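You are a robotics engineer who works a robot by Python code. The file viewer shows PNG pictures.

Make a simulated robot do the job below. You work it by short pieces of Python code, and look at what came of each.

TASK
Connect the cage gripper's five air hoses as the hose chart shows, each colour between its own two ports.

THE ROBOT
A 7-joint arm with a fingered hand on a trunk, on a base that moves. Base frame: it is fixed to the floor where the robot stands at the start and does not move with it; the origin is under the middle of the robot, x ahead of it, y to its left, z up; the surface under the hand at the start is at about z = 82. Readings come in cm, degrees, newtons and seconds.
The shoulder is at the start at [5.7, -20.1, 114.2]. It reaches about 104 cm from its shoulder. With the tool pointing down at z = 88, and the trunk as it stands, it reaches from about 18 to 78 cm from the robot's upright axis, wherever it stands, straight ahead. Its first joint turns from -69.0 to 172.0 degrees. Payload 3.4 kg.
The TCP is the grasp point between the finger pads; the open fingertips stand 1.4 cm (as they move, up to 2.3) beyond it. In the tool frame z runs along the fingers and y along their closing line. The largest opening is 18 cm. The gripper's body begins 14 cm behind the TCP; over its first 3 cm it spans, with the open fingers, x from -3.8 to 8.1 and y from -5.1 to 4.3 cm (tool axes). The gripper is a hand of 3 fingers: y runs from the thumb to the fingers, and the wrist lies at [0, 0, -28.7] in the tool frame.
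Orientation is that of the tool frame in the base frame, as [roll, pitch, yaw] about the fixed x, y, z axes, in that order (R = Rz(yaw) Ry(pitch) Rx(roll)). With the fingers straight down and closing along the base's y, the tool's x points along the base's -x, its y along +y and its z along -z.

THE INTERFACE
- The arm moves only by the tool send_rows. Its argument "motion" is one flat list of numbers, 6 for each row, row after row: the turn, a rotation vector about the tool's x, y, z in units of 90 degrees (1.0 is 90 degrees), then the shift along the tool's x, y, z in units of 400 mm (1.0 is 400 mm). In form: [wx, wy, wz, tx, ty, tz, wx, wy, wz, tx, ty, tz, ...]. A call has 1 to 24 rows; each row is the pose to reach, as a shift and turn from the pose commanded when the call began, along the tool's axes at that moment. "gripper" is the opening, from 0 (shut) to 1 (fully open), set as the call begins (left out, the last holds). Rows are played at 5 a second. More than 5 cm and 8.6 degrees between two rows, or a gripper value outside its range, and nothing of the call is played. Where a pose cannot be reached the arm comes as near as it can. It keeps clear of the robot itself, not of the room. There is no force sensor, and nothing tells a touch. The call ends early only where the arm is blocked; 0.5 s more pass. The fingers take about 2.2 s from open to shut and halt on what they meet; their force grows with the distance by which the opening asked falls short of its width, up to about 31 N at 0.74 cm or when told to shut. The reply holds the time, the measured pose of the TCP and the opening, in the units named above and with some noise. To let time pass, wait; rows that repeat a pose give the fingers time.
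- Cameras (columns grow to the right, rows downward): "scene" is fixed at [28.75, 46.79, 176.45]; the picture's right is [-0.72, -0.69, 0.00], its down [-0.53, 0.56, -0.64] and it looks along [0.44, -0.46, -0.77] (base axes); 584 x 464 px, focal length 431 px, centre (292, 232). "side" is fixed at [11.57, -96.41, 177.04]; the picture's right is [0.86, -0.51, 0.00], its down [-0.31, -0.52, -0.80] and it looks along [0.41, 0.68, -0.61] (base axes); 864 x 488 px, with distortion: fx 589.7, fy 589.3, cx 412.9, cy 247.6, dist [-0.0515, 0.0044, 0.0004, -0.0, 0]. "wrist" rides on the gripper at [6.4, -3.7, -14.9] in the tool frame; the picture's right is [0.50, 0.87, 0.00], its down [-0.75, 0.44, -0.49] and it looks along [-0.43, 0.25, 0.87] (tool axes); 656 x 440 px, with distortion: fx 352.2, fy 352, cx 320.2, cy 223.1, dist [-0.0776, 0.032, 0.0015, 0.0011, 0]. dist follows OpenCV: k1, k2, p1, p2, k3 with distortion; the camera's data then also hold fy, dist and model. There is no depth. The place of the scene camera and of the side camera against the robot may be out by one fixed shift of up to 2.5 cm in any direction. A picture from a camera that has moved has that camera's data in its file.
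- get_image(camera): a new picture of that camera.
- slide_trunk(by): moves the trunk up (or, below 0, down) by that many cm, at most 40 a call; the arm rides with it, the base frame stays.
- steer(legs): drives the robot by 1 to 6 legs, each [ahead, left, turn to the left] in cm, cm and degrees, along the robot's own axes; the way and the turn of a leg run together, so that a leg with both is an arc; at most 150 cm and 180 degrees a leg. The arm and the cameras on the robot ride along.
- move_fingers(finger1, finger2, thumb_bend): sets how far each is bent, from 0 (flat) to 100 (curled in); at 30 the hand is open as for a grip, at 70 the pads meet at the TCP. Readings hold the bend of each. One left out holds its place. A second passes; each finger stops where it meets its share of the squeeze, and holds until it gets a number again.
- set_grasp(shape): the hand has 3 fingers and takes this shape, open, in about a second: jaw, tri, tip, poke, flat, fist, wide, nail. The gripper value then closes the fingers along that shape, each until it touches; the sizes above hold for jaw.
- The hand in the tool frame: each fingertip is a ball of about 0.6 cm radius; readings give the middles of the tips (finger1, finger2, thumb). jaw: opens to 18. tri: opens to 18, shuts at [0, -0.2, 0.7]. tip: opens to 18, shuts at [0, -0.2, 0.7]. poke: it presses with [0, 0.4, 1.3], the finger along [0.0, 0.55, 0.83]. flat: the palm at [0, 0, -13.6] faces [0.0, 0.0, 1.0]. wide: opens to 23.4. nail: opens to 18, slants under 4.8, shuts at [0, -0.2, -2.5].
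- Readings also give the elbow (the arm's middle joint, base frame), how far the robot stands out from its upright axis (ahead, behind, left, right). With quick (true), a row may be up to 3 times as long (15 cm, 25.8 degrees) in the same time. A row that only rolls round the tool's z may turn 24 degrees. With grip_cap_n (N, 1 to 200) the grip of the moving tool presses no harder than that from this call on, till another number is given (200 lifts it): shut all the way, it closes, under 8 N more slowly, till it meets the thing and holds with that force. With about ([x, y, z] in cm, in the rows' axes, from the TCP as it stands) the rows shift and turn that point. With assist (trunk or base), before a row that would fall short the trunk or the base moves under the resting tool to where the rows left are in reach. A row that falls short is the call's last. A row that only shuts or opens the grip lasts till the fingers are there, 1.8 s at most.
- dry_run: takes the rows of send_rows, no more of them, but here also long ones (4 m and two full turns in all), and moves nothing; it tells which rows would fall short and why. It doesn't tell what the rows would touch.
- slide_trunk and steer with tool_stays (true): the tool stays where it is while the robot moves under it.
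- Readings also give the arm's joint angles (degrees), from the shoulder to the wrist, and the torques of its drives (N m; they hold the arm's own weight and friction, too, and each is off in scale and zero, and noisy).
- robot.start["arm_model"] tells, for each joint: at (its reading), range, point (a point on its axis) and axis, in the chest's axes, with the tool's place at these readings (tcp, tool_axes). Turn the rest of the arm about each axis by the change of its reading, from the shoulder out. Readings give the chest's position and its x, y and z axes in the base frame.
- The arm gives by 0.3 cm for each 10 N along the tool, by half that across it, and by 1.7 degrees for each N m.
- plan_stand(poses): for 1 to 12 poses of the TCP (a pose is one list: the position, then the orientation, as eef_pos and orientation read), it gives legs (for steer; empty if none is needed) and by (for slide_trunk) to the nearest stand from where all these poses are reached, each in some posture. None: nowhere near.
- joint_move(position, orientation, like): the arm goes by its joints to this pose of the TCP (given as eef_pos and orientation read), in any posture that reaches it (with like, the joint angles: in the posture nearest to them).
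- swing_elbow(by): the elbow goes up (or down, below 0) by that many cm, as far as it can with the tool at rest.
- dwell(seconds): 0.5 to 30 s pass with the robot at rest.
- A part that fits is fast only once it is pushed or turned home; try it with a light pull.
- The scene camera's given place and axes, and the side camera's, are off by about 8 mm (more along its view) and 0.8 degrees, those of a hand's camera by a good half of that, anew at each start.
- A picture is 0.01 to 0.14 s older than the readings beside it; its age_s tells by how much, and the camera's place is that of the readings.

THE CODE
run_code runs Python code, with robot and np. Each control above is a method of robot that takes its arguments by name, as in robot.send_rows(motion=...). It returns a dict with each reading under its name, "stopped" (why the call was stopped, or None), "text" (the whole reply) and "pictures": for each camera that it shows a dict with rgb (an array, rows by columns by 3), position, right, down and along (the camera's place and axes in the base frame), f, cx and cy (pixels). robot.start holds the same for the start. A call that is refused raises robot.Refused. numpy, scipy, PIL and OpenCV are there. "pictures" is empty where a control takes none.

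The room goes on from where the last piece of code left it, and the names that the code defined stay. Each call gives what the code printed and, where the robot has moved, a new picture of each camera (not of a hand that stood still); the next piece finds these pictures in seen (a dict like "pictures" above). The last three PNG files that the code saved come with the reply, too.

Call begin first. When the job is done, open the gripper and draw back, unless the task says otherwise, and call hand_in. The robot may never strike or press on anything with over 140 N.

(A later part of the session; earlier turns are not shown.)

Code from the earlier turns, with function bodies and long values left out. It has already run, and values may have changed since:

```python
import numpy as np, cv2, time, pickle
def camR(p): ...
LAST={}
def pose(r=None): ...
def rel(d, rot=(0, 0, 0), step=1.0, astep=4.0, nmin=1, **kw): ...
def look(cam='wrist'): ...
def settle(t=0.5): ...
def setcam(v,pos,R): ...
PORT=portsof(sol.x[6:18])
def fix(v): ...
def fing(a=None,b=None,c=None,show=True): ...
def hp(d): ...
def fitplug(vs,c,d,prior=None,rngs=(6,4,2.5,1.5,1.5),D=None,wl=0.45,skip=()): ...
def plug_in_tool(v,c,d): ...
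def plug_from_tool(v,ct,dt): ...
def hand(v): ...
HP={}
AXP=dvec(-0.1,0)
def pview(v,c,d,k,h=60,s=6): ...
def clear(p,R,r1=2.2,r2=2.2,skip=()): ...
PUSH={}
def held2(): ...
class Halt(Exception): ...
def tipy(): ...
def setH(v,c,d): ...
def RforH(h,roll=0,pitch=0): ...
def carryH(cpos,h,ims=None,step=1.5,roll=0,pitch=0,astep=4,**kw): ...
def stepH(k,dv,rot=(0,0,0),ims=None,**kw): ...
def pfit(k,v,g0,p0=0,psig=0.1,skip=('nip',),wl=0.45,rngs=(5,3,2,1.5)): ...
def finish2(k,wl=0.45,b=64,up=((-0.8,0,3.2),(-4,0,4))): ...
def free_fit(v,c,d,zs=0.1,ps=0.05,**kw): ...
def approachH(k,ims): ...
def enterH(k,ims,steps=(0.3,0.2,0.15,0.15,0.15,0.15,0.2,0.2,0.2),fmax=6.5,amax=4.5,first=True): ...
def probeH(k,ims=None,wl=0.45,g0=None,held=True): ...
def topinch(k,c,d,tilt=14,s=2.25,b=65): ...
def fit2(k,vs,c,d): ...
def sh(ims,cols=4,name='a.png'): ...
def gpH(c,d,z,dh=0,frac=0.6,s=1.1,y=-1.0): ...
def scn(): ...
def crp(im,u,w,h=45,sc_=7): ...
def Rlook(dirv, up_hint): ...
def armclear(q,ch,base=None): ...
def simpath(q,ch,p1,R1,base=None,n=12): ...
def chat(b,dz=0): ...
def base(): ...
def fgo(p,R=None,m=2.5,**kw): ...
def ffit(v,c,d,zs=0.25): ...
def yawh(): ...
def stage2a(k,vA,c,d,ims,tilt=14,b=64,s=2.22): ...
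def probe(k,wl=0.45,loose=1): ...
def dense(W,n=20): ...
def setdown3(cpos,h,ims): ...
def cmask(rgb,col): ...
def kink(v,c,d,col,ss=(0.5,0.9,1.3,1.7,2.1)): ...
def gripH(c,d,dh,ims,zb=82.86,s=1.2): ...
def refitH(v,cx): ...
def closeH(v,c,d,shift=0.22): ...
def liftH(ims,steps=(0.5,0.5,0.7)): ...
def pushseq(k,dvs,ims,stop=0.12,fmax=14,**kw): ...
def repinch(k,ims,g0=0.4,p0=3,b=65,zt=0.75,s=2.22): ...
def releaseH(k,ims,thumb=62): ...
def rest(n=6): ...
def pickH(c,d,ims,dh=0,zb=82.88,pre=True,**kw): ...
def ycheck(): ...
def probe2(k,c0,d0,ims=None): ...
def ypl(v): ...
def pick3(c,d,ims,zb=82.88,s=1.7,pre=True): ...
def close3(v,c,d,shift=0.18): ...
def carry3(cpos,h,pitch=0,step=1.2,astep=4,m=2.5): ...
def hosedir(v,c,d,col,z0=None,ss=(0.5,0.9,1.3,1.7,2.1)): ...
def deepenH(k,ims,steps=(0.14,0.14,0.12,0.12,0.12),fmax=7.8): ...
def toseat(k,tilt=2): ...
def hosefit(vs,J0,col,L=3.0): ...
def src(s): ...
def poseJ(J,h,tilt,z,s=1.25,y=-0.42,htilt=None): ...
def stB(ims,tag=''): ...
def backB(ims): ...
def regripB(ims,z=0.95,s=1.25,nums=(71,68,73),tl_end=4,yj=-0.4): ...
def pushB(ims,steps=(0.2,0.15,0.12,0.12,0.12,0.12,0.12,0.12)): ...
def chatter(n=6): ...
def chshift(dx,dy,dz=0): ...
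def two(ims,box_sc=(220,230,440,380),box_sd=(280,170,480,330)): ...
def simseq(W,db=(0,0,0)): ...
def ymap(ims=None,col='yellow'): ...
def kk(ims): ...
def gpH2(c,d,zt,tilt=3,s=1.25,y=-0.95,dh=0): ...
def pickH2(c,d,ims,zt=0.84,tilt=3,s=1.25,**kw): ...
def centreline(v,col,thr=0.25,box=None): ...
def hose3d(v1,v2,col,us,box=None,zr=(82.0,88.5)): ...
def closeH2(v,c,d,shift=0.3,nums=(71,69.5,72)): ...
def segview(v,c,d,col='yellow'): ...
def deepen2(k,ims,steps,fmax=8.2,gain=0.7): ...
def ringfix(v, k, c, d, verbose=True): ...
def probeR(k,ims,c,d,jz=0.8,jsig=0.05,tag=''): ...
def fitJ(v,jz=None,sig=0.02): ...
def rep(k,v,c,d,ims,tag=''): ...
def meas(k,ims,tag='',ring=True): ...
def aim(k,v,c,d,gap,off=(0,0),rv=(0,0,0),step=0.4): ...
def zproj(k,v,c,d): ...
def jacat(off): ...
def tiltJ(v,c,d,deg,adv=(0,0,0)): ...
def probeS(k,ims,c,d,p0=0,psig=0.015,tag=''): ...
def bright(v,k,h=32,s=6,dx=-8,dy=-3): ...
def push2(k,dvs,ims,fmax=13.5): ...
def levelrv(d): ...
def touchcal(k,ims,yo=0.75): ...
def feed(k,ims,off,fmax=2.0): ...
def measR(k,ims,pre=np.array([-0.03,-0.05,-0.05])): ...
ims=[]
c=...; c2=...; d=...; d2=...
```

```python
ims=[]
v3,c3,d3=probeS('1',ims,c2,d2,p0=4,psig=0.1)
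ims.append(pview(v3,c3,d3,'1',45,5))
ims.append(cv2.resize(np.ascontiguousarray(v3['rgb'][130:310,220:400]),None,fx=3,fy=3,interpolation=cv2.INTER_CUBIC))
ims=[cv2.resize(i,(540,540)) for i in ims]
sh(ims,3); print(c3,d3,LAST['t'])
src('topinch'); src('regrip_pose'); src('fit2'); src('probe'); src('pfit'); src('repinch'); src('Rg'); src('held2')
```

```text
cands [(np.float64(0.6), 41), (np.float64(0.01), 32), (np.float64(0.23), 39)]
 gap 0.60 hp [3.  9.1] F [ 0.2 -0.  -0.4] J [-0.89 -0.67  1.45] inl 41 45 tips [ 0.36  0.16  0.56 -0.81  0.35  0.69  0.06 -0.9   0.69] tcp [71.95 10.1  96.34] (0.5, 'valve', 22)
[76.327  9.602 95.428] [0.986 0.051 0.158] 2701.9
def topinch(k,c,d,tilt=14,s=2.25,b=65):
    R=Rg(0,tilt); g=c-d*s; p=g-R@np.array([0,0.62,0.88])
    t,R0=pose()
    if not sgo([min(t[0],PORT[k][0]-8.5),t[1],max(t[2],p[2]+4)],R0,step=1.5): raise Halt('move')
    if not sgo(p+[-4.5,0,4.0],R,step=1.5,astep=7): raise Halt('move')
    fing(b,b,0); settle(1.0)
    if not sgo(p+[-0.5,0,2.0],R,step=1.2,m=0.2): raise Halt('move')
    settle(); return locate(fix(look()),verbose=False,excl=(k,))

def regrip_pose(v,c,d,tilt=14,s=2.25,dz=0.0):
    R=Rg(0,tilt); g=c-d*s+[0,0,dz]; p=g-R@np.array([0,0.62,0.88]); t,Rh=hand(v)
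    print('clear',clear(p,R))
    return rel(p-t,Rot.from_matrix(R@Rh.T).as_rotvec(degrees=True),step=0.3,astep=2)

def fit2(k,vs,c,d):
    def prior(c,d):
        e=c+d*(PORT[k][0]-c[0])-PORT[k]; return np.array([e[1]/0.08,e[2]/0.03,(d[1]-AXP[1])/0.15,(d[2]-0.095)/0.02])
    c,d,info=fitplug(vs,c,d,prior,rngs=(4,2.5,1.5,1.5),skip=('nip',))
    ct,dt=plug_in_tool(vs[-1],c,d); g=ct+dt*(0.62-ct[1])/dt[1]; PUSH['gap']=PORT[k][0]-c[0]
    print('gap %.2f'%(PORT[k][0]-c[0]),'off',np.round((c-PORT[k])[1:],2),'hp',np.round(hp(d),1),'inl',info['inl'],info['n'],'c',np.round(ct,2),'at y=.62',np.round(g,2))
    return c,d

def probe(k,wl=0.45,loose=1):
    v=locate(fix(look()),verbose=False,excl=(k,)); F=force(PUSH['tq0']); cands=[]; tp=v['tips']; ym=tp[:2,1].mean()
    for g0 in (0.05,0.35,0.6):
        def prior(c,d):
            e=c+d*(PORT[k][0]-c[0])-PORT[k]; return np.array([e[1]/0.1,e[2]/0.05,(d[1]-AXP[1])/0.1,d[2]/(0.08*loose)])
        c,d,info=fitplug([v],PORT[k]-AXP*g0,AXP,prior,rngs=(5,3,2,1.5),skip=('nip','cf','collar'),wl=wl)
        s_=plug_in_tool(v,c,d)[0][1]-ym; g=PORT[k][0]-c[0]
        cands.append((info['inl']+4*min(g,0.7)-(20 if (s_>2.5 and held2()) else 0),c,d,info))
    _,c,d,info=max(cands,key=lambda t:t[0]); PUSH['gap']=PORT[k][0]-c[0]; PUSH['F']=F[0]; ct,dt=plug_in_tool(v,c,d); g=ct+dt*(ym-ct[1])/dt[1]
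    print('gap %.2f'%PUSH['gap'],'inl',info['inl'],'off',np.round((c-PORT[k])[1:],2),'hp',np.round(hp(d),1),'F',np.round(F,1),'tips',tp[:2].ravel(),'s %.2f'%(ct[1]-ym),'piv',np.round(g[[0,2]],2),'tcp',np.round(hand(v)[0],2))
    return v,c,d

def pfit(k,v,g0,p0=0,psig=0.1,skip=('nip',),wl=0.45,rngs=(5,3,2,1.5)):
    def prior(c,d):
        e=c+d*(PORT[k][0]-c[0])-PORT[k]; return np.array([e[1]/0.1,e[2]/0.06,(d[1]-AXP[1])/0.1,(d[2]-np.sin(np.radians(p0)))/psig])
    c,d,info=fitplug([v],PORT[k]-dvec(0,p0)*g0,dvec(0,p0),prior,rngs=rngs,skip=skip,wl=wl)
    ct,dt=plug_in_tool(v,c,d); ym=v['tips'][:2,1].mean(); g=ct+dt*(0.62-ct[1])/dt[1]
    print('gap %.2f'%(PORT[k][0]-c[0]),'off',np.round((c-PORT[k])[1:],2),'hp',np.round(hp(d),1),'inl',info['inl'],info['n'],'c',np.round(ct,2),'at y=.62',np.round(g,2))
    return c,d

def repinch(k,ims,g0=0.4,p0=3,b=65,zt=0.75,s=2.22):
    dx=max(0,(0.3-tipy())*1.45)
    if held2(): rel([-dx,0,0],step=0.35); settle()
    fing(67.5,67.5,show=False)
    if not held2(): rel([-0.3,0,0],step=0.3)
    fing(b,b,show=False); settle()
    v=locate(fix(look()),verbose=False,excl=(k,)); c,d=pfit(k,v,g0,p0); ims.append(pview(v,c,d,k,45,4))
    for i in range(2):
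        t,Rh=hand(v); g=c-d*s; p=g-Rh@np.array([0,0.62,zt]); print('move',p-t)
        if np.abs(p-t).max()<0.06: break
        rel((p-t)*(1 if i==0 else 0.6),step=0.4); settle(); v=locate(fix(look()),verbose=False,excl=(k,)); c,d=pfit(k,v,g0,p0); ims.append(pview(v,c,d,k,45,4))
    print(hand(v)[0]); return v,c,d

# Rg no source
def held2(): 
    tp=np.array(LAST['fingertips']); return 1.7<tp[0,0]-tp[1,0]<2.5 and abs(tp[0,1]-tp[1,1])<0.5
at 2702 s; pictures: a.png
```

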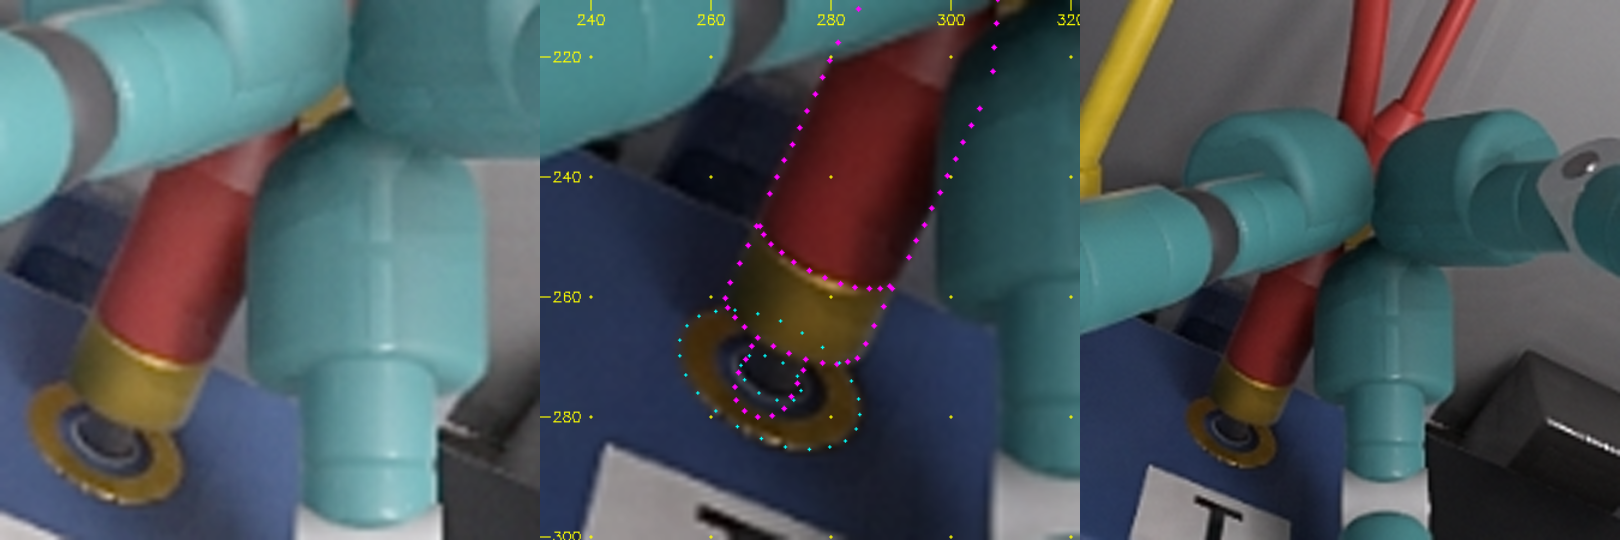

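```python
PZ=[0.14,0.035]
def fit2(k,vs,c,d):
    def prior(c,d):
        e=c+d*(PORT[k][0]-c[0])-PORT[k]; return np.array([e[1]/0.08,e[2]/0.03,(d[1]-AXP[1])/0.15,(d[2]-PZ[0])/PZ[1]])
    c,d,info=fitplug(vs,c,d,prior,rngs=(4,2.5,1.5,1.5),skip=('nip',))
    ct,dt=plug_in_tool(vs[-1],c,d); g=ct+dt*(0.62-ct[1])/dt[1]; PUSH['gap']=PORT[k][0]-c[0]
    print('gap %.2f'%(PORT[k][0]-c[0]),'off',np.round((c-PORT[k])[1:],2),'hp',np.round(hp(d),1),'inl',info['inl'],info['n'],'c',np.round(ct,2),'at y=.62',np.round(g,2))
    return c,d
ims=[]; k='1'
try:
    rel([-1.5,0,2.8],step=1.0); settle()
    v,c,d=probeS(k,ims,c3,d3,p0=8,psig=0.06); vA=v; ims[-1]=pview(v,c,d,k,45,4)
except Halt as e: print('HALT',e)
sh(ims,3)
```

```text
cands [(np.float64(0.6), 45), (np.float64(0.6), 45), (np.float64(0.02), 34)]
 gap 0.60 hp [2.9 9.4] F [ 0.1  0.1 -0.5] J [-2.54 -0.57  4.3 ] inl 45 48 tips [ 0.36  0.16  0.56 -0.81  0.35  0.69  0.07 -0.78  0.65] tcp [70.39 10.03 99.22] (2.95, 'valve', 20)
at 2704 s; pictures: scene, wrist, side, a.png
```

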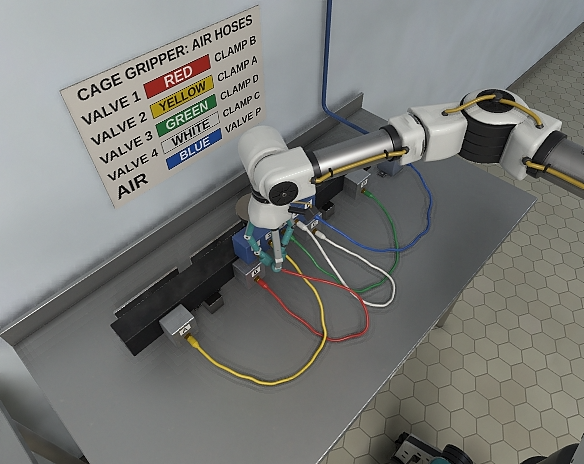

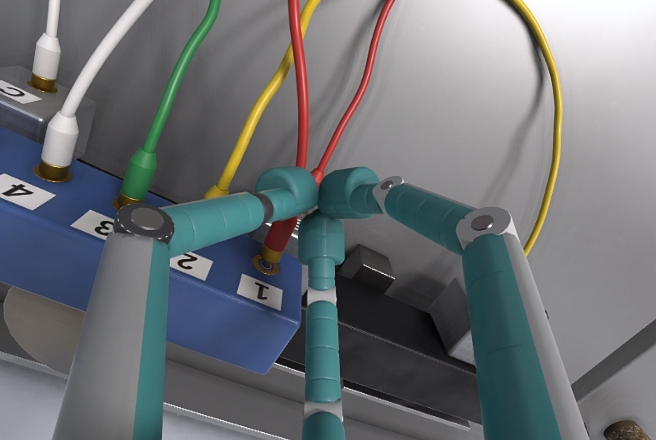

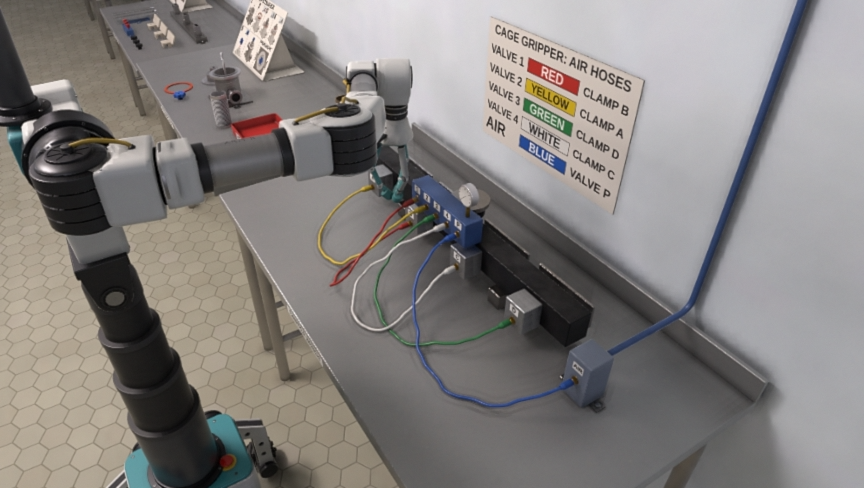

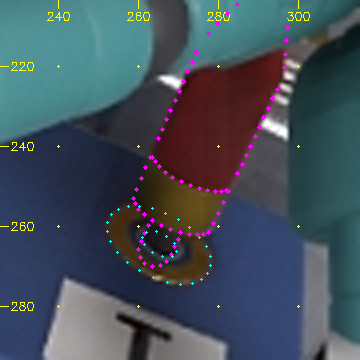

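```python
ims=[]
try:
    v,c,d=stage2a(k,vA,c,d,ims,tilt=14,b=65)
    c_,d_=pfit(k,v,0.58,9); ims.append(pview(v,c_,d_,k,45,4))
except Halt as e: print('HALT',e)
sh(ims,3)
```

```text
(65, 65, 0) [[1.43, 0.87, 0.72], [-1.41, 0.76, 0.78], [-0.01, -11.65, -0.41]] [65.0, 65.0, 31.0] None
gap 0.70 off [-0.08 -0.02] hp [3.4 5.4] inl 81 86 c [0.16 2.68 2.96] at y=.62 [0.05 0.62 2.64]
clear [(0.09, 'plug2', 19), (1.06, 'valve', 3), (3.29, 'clampB', 1)]
gap 0.59 off [-0.04 -0.13] hp [3.3 8.9] inl 69 81 c [0.02 2.67 1.85] at y=.62 [-0.11  0.62  1.67]
clear [(-0.22, 'plug2', 19), (0.93, 'valve', 3), (2.44, 'clampB', 1)]
gap 0.57 off [-0.04 -0.12] hp [3.3 7.3] inl 92 109 c [0.14 2.91 0.95] at y=.62 [0.01 0.62 0.68]
[-0.177 -0.123  0.625] [[1.43, 0.87, 0.72], [-1.41, 0.76, 0.78], [0.0, -13.77, -1.51]]
gap 0.56 off [-0.03 -0.1 ] hp [3.6 7.7] inl 57 60 c [0.15 2.92 0.93] at y=.62 [0.01 0.62 0.68]
at 2715 s; pictures: scene, wrist, side, a.png
```

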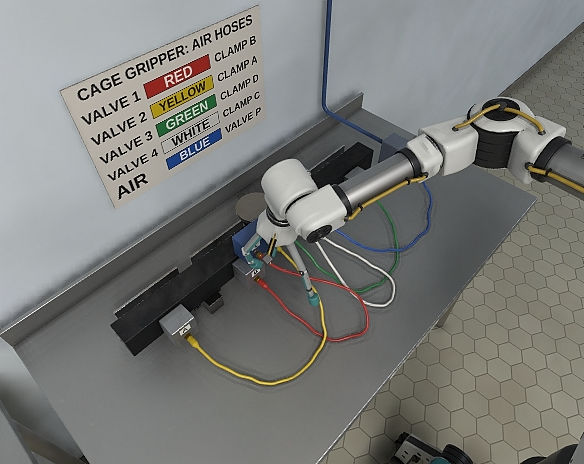

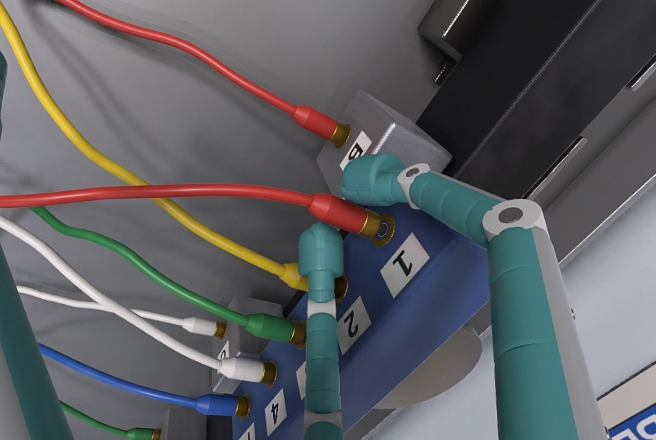

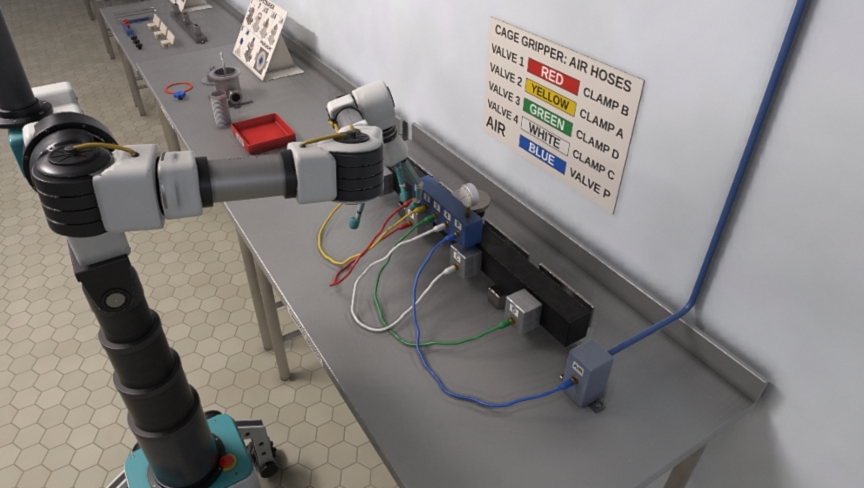

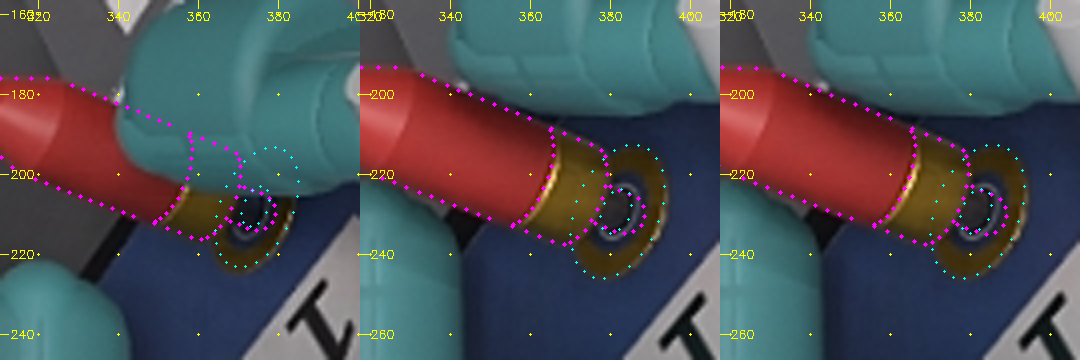

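```python
ims=[]
try:
    PUSH['tq0']=np.array(LAST['joint torques']); fing(70,70); settle(); v,c,d=probe(k,loose=2); ims.append(bright(v,k))
    if not held2(): raise Halt('no pinch')
    v,c,d=push2(k,[[0.35,0.10,0.2],[0.4,0.05,0.17]],ims,fmax=12.8)
except Halt as e: print('HALT',e)
sh(ims,3)
```

```text
(70, 70, None) [[1.17, 0.47, 0.82], [-0.9, 0.33, 0.86], [0.0, -13.77, -1.51]] [67.0, 68.0, 2.0] None
gap 0.60 inl 25 off [-0.02 -0.14] hp [ 3.6 10.4] F [-3.6 -0.4 -1.3] tips [ 1.17  0.47  0.82 -0.9   0.33  0.86] s 2.32 piv [0.03 0.82] tcp [73.44  9.46 95.66]
gap 0.62 inl 28 off [-0.1 -0.1] hp [1.9 7.5] F [0.5 0.8 0.2] tips [ 0.93  0.32  0.89 -1.11  0.13  0.85] s 2.30 piv [0.   0.78] tcp [73.6   9.47 95.83]
gap 0.59 inl 28 off [-0.07 -0.04] hp [1.8 4.2] F [3.2 0.6 0.9] tips [ 1.    0.15  0.84 -1.12 -0.04  0.89] s 2.23 piv [-0.06  0.79] tcp [73.85  9.57 96.07]
at 2720 s; pictures: scene, wrist, side, a.png
```

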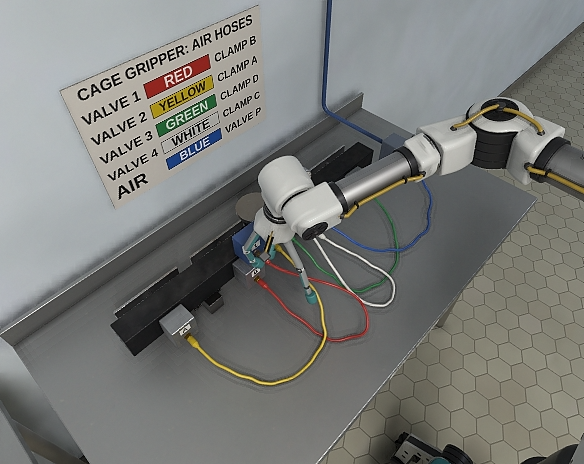

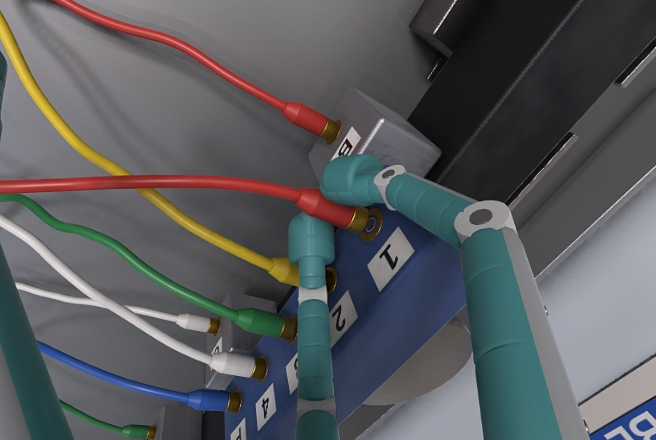

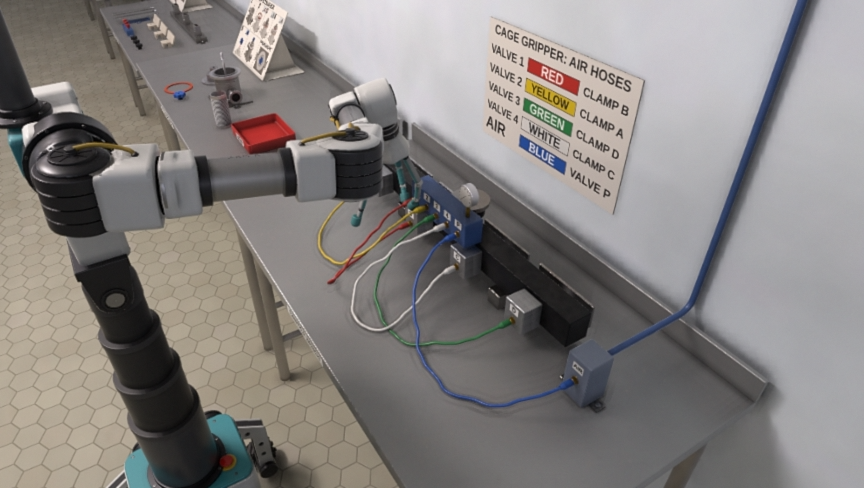

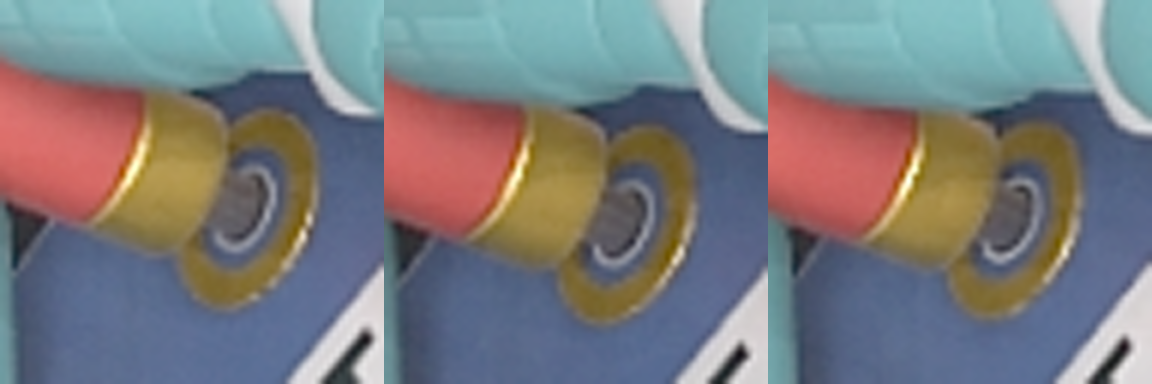

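```python
ims=[]
try:
    v,c,d=push2(k,[[0.35,0.04,0.15],[0.35,0,0.08]],ims,fmax=12.8)
except Halt as e: print('HALT',e)
sh(ims,3)
```

```text
gap 0.50 inl 27 off [-0.02 -0.03] hp [1.3 2.9] F [5.5 0.5 1. ] tips [ 1.   -0.17  0.8  -1.12 -0.17  0.82] s 2.25 piv [-0.09  0.78] tcp [74.12  9.66 96.18]
gap 0.52 inl 28 off [-0.04 -0.01] hp [0.2 2.6] F [7.7 0.5 1. ] tips [ 1.   -0.33  0.78 -1.12 -0.46  0.82] s 2.26 piv [-0.06  0.71] tcp [74.32  9.67 96.2 ]
at 2723 s; pictures: scene, wrist, side, a.png
```

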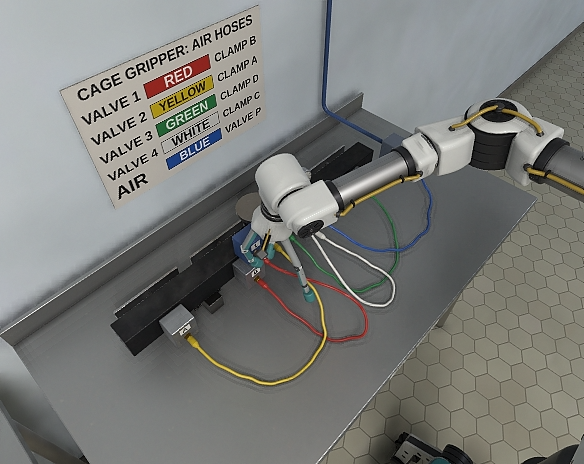

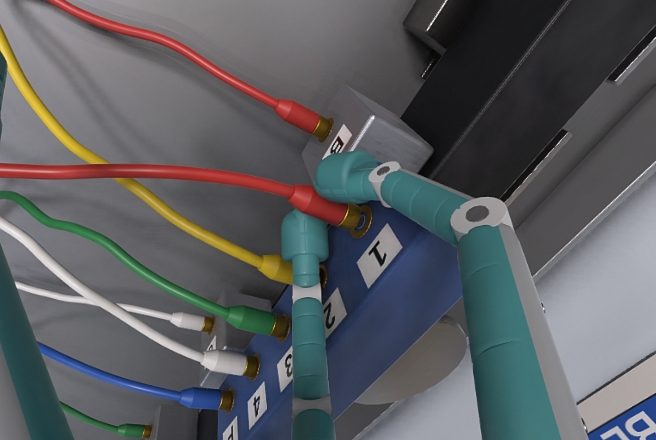

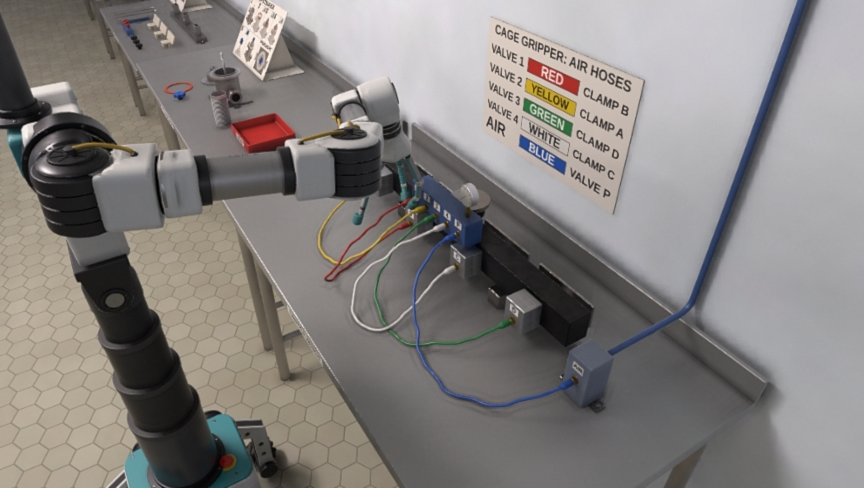

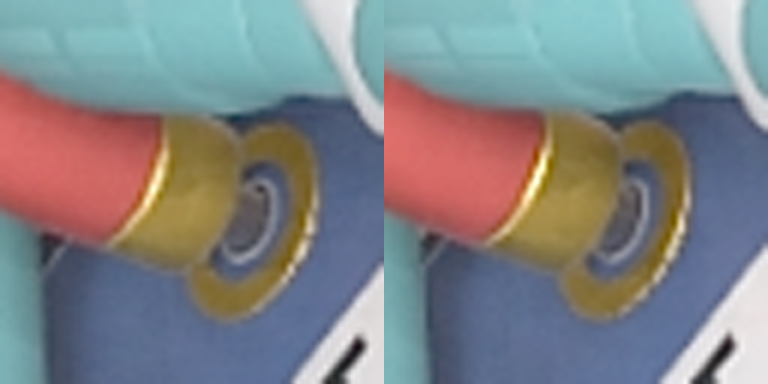

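```python
ims=[]
try:
    v,c,d=push2(k,[[0.35,0,0.07],[0.3,0,0.03],[0.25,0,0.02],[0.2,0,0]],ims,fmax=12.8)
    print(clear(*pose()))
except Halt as e: print('HALT',e)
sh(ims,4)
```

```text
gap 0.43 inl 22 off [-0.06  0.  ] hp [-2.1 -0.3] F [ 9.7 -0.   0.9] tips [ 1.05 -0.41  0.78 -0.97 -0.5   0.66] s 2.13 piv [-0.02  0.71] tcp [74.58  9.7  96.34]
gap 0.34 inl 24 off [0.04 0.01] hp [-3.6  0.3] F [11.3 -0.4  0.7] tips [ 1.08 -0.55  0.75 -0.98 -0.65  0.72] s 2.09 piv [0.01 0.71] tcp [74.86  9.81 96.35]
gap 0.28 inl 21 off [ 0.08 -0.02] hp [-4.   0.7] F [12.  -0.6  0.9] tips [ 1.08 -0.55  0.75 -0.89 -0.9   0.56] s 2.03 piv [0.03 0.7 ] tcp [75.1   9.86 96.33]
gap 0.24 inl 26 off [-0.03  0.  ] hp [-4.6  1.1] F [12.7 -0.4  0.5] tips [ 1.08 -0.55  0.75 -0.89 -1.03  0.68] s 1.91 piv [0.05 0.67] tcp [75.33  9.74 96.33]
[(-0.87, 'valve', 19), (0.35, 'plug2', 19), (2.72, 'clampB', 1)]
at 2728 s; pictures: scene, wrist, side, a.png
```

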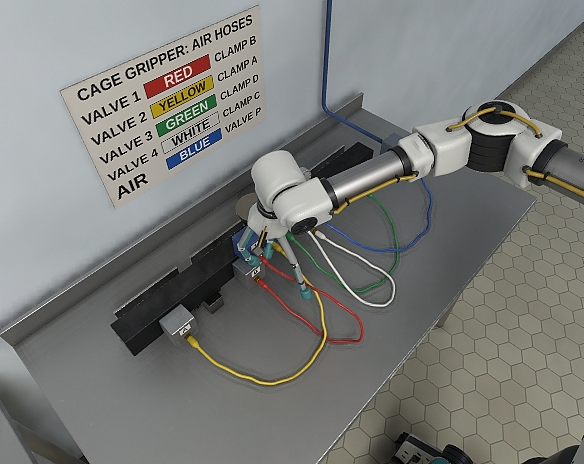

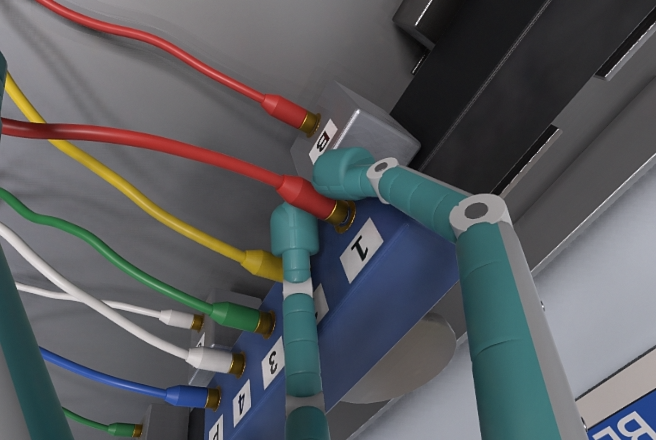

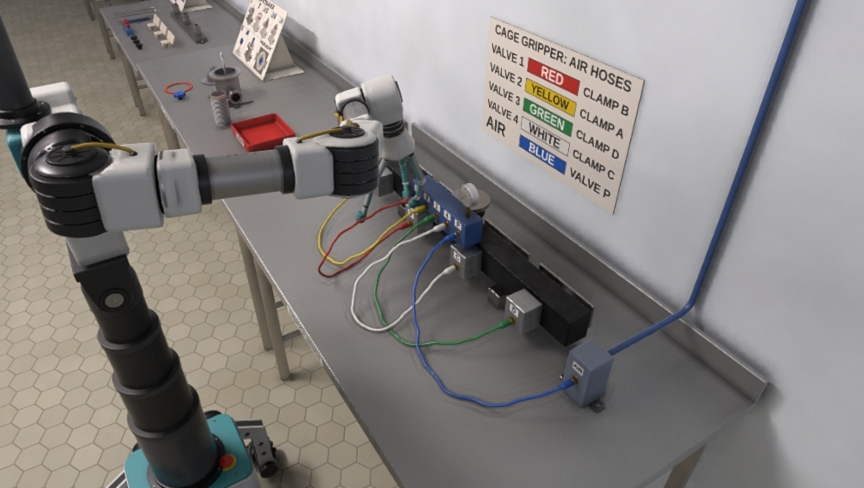

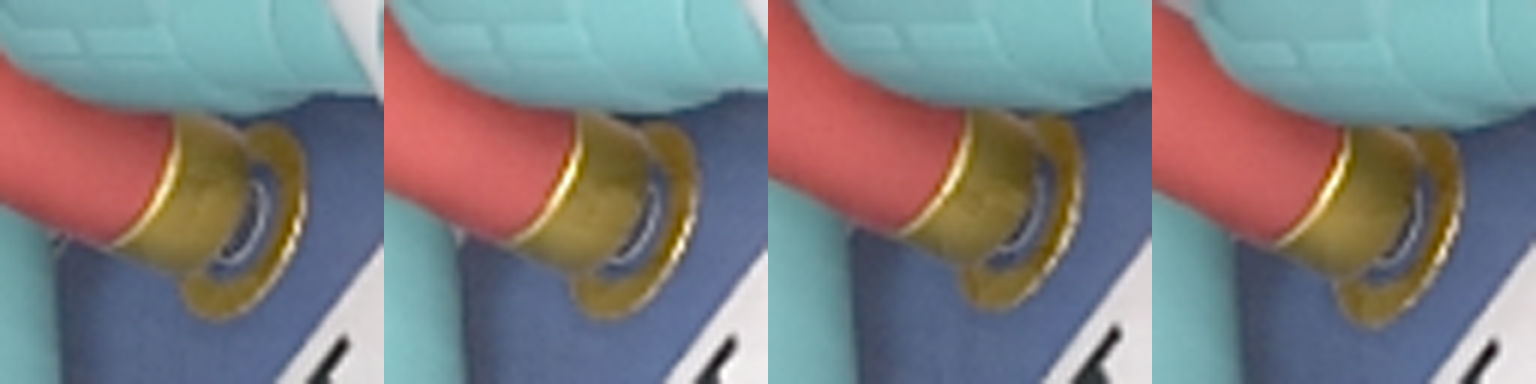

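```python
ims=[]
try:
    for dv in ([0,-0.12,0],[0,-0.1,0]):
        rel(dv,step=0.2); settle(); v,c,d=probe(k); ims.append(bright(v,k))
        if PUSH['gap']<0.12: break
except Halt as e: print('HALT',e)
sh(ims,4)
```

```text
gap 0.23 inl 27 off [-0.03 -0.  ] hp [-4.5  1.8] F [12.6 -1.2 -0.1] tips [ 1.08 -0.55  0.75 -0.89 -1.03  0.68] s 1.92 piv [0.05 0.68] tcp [75.33  9.73 96.31]
gap 0.25 inl 26 off [ 0.08 -0.03] hp [-2.9  1.3] F [11.9 -2.4  0.7] tips [ 1.05 -0.51  0.76 -0.89 -1.03  0.68] s 1.90 piv [0.09 0.66] tcp [75.32  9.75 96.28]
at 2730 s; pictures: scene, wrist, side, a.png
```

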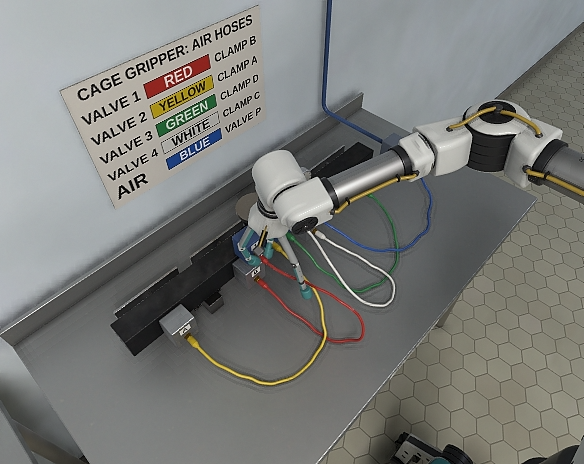

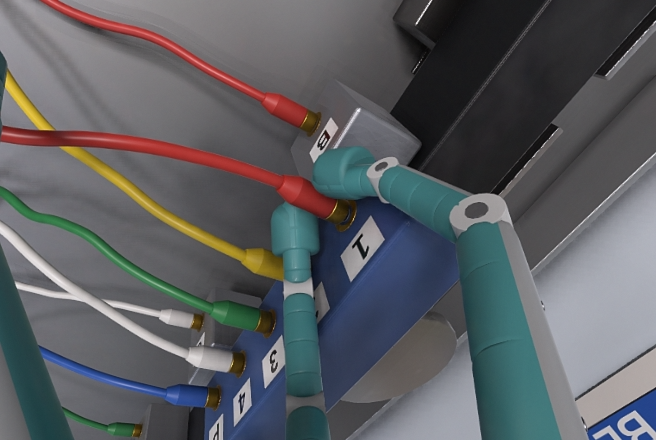

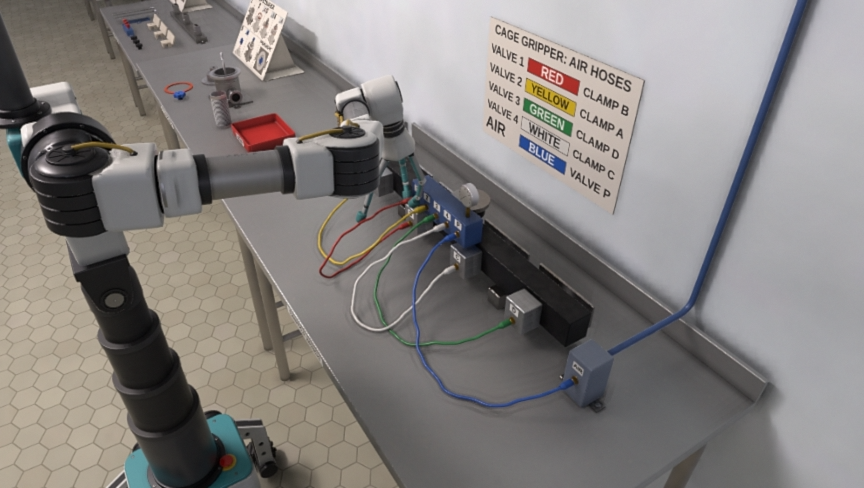

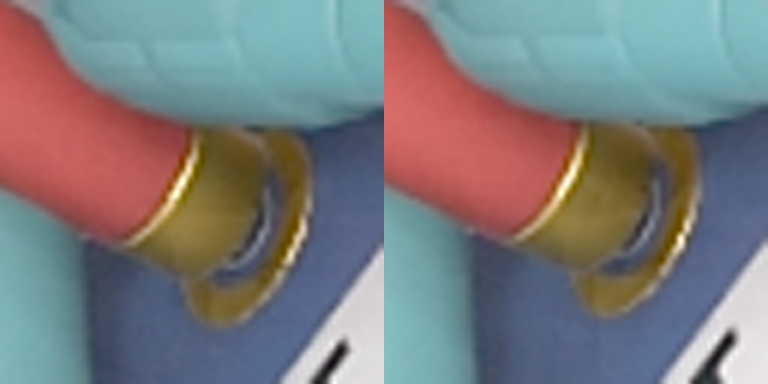

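```python
ims=[]
try:
    rel([-0.7,0.12,-0.08],step=0.35); settle(); v,c,d=probe(k); ims.append(bright(v,k))
    dx=max(0,(0.3-tipy())*1.45); rel([-dx,0,-0.1],step=0.35); settle(); v,c,d=probe(k); ims.append(bright(v,k))
    sh(ims,4); ims=[]
    v,c,d=repinch(k,ims,g0=0.3,p0=2,zt=0.72)
except Halt as e: print('HALT',e)
sh(ims,4)
```

```text
gap 0.31 inl 24 off [ 0.   -0.01] hp [-3.5  0.1] F [ 4.7 -1.7  0.6] tips [ 1.18 -0.18  0.84 -0.88 -0.77  0.61] s 1.96 piv [0.12 0.73] tcp [74.88  9.67 96.34]
gap 0.27 inl 25 off [-0.03 -0.03] hp [-1.9  2.6] F [-2.9 -1.7  0.2] tips [ 1.18  0.46  0.91 -0.95  0.09  0.74] s 1.99 piv [0.12 0.87] tcp [74.15  9.57 96.19]
gap 0.31 off [-0.04  0.02] hp [3.3 1.3] inl 59 60 c [0.04 2.39 1.21] at y=.62 [-0.06  0.62  0.81]
move [-0.376 -0.086 -0.098]
gap 0.20 off [-0.05  0.01] hp [3.4 1.6] inl 52 59 c [0.16 2.86 1.32] at y=.62 [0.04 0.62 0.83]
move [ 0.099  0.041 -0.104]
gap 0.38 off [-0.16 -0.  ] hp [3.6 1.8] inl 57 60 c [0.13 2.74 1.25] at y=.62 [-0.    0.62  0.79]
[73.588  9.362 96.071]
at 2739 s; pictures: scene, wrist, side, a.png
```

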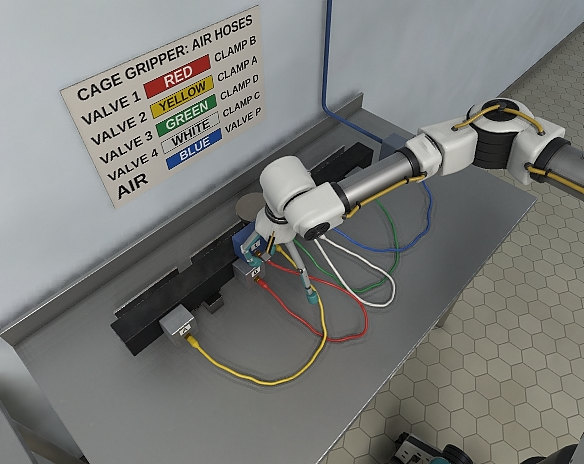

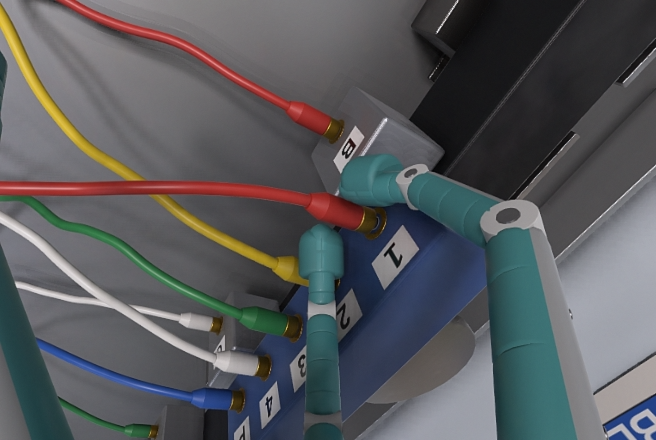

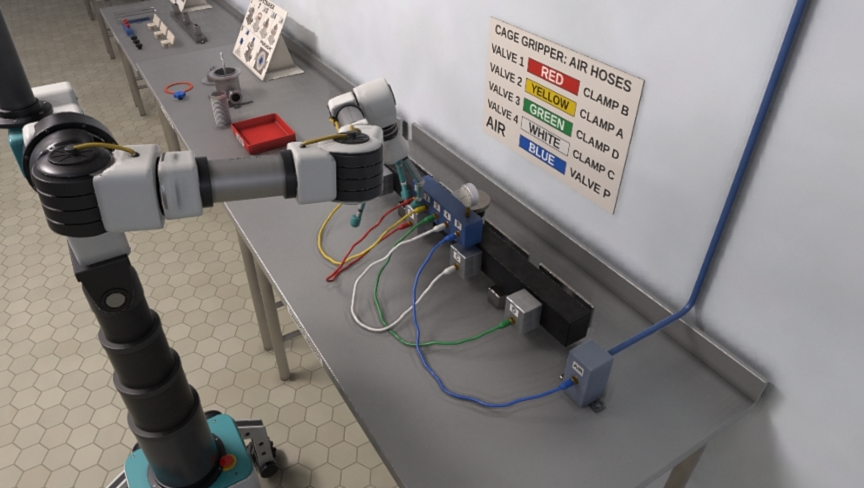

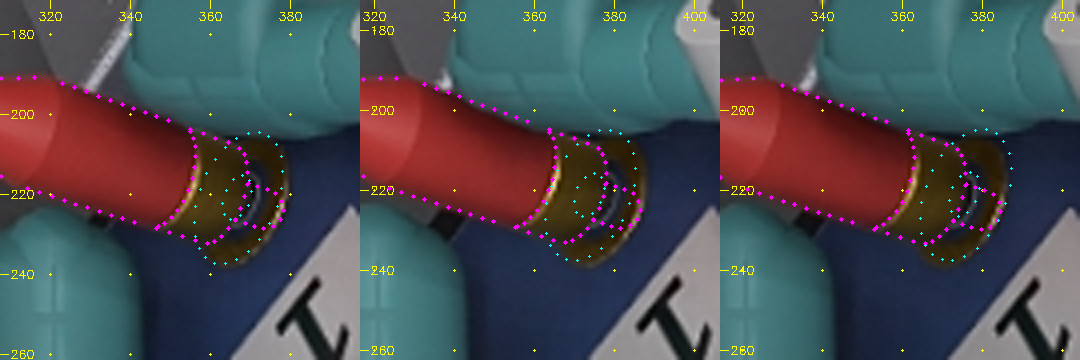

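```python
ims=[]
try:
    rel([-0.08,0.03,-0.1],step=0.2); rest()
    v=fix(look()); v=ringfix(v,k,PORT[k]-[0.3,0,0],np.array([1.,0,0])); c,d=pfit(k,v,0.3,2); ims.append(pview(v,c,d,k,45,4)); print(hand(v)[0],pose()[0])
except Halt as e: print('HALT',e)
sh(ims,4)
```

```text
ringfix 1.22 px [3.  0.6] 13
gap 0.42 off [-0.06  0.01] hp [2.8 0.3] inl 59 60 c [0.14 2.85 1.17] at y=.62 [0.03 0.62 0.62]
[73.454  9.445 95.983] [73.54  9.53 96.07]
at 2740 s; pictures: scene, wrist, side, a.png
```

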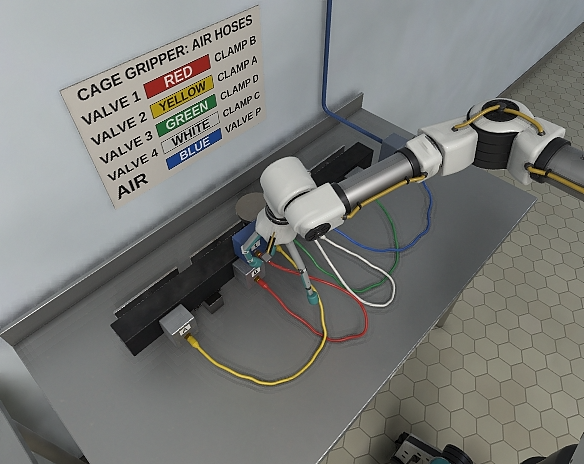

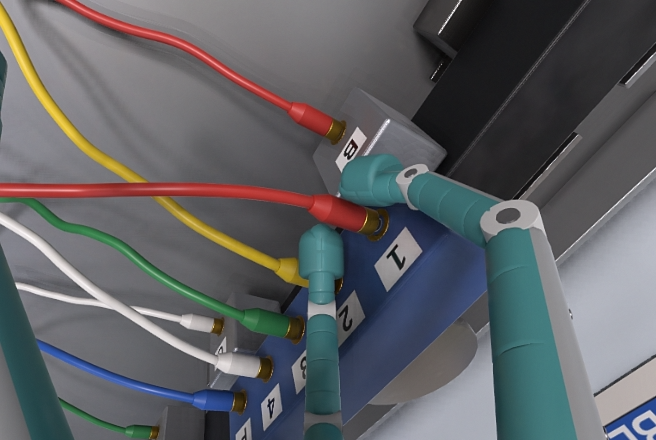

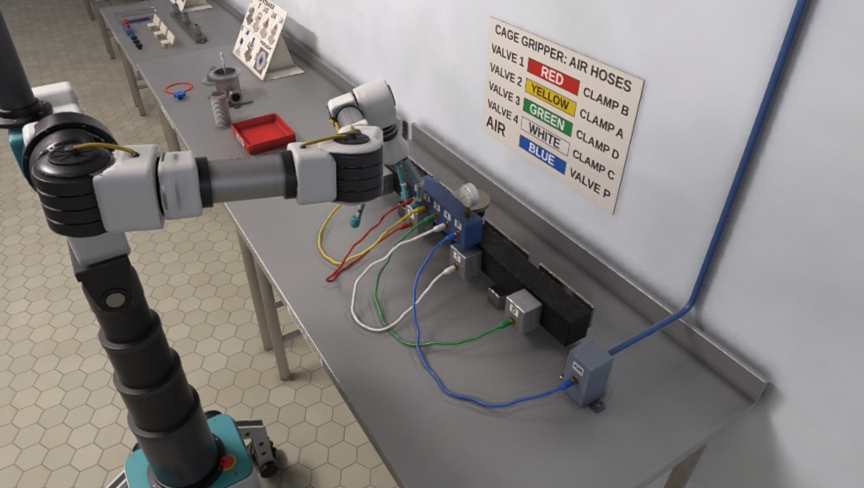

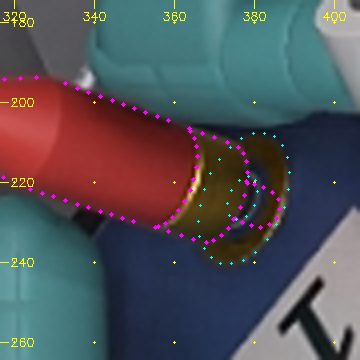

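```python
ims=[]
try:
    PUSH['tq0']=np.array(LAST['joint torques']); fing(70,70); settle(); v,c,d=probe(k); ims.append(bright(v,k))
    if not held2(): raise Halt('no pinch')
    v,c,d=push2(k,[[0.35,0.04,0.07],[0.4,0.02,0.06],[0.35,0,0.05]],ims,fmax=12.8)
except Halt as e: print('HALT',e)
sh(ims,4)
```

```text
(70, 70, None) [[0.96, 0.37, 0.91], [-1.12, 0.44, 0.85], [0.0, -13.77, -1.51]] [68.0, 67.0, 2.0] None
gap 0.41 inl 28 off [-0.13 -0.02] hp [3.9 0.9] F [-3.5 -0.3  0.1] tips [ 1.05  0.38  0.83 -0.95  0.44  0.9 ] s 2.24 piv [-0.02  0.64] tcp [73.66  9.39 95.99]
gap 0.40 inl 28 off [-0.09 -0.02] hp [3.4 0.5] F [0.5 0.6 0.9] tips [ 0.99  0.19  0.9  -1.1   0.29  0.89] s 2.23 piv [-0.06  0.6 ] tcp [73.86  9.49 96.01]
gap 0.43 inl 28 off [-0.05  0.01] hp [2.8 0.1] F [4.3 1.1 0.8] tips [ 0.99 -0.01  0.81 -1.11 -0.02  0.9 ] s 2.19 piv [-0.06  0.57] tcp [74.12  9.56 96.09]
gap 0.34 inl 28 off [-0.06 -0.02] hp [2.7 0.8] F [5.9 1.  1.3] tips [ 0.95 -0.04  0.83 -1.06 -0.21  0.83] s 2.13 piv [-0.06  0.54] tcp [74.39  9.55 96.03]
at 2746 s; pictures: scene, wrist, side, a.png
```

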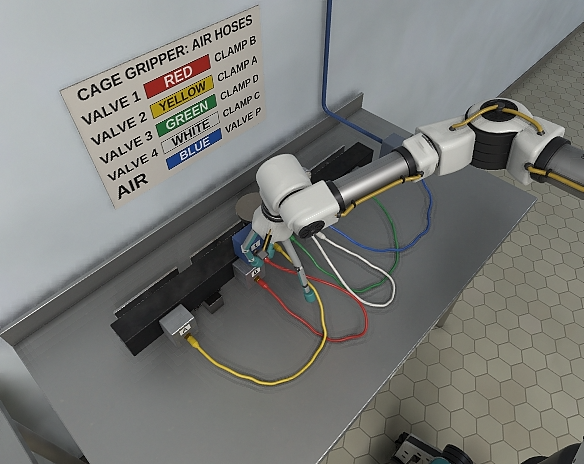

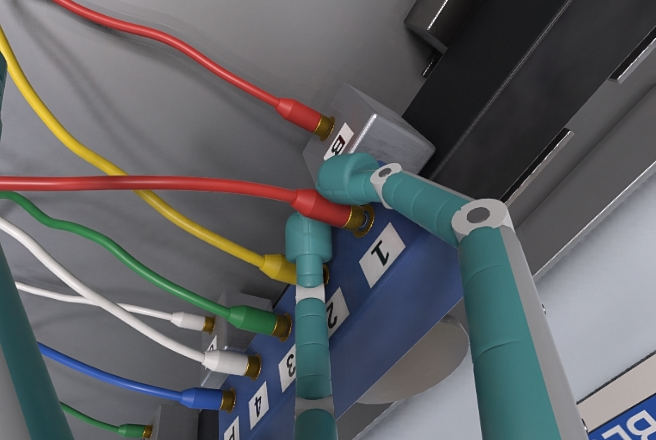

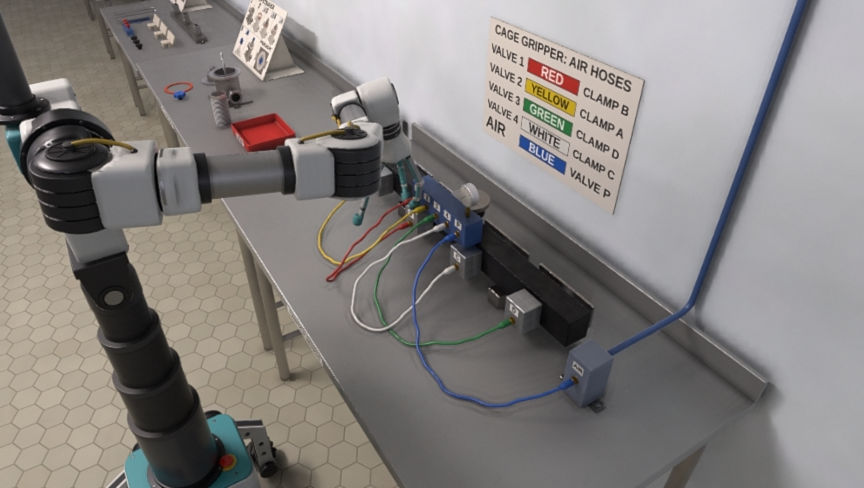

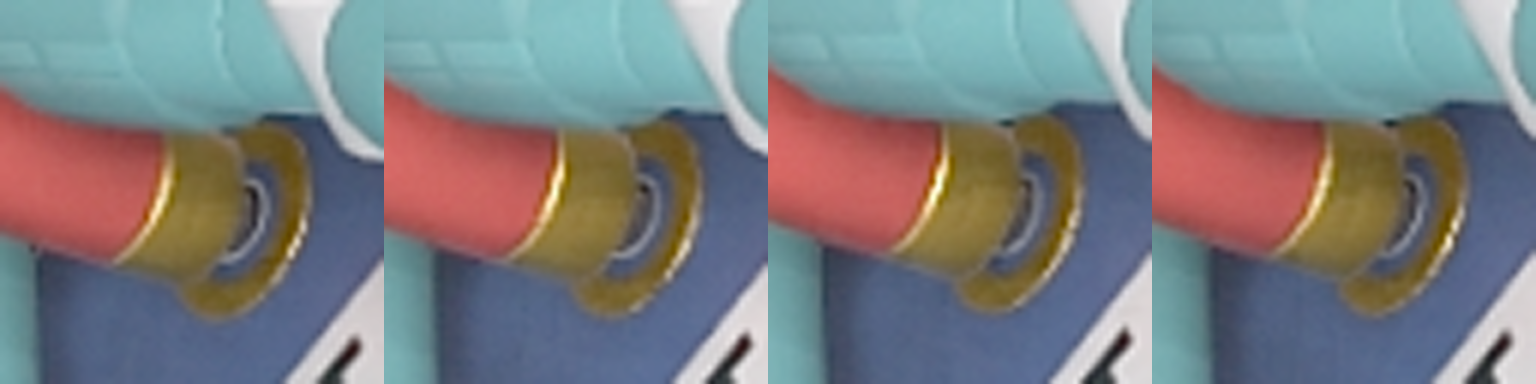

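```python
ims=[]
try:
    v,c,d=push2(k,[[0.35,0,0.02],[0.3,0,0.02],[0.25,0,0.02],[0.2,0,0]],ims,fmax=12.8)
except Halt as e: print('HALT',e)
sh(ims,4)
```

```text
gap 0.38 inl 27 off [-0.13  0.02] hp [ 1.9 -0.3] F [8.6 0.5 1.2] tips [ 0.83 -0.28  0.74 -1.09 -0.29  0.85] s 2.05 piv [-0.11  0.49] tcp [74.6   9.57 96.1 ]
gap 0.35 inl 28 off [-0.05  0.  ] hp [ 1.6 -1.7] F [9.6 0.6 1.4] tips [ 0.9  -0.46  0.67 -1.06 -0.56  0.84] s 2.03 piv [-0.09  0.31] tcp [74.89  9.64 96.01]
gap 0.39 inl 28 off [-0.02  0.07] hp [ 1.6 -8.4] F [ 5.8 -0.   6.7] tips [ 0.58 -0.41  0.72 -0.55 -0.51  0.73] s 1.67 piv [-0.09 -0.25] tcp [75.25  9.68 95.73]
grip changed
at 2750 s; pictures: scene, wrist, side, a.png
```

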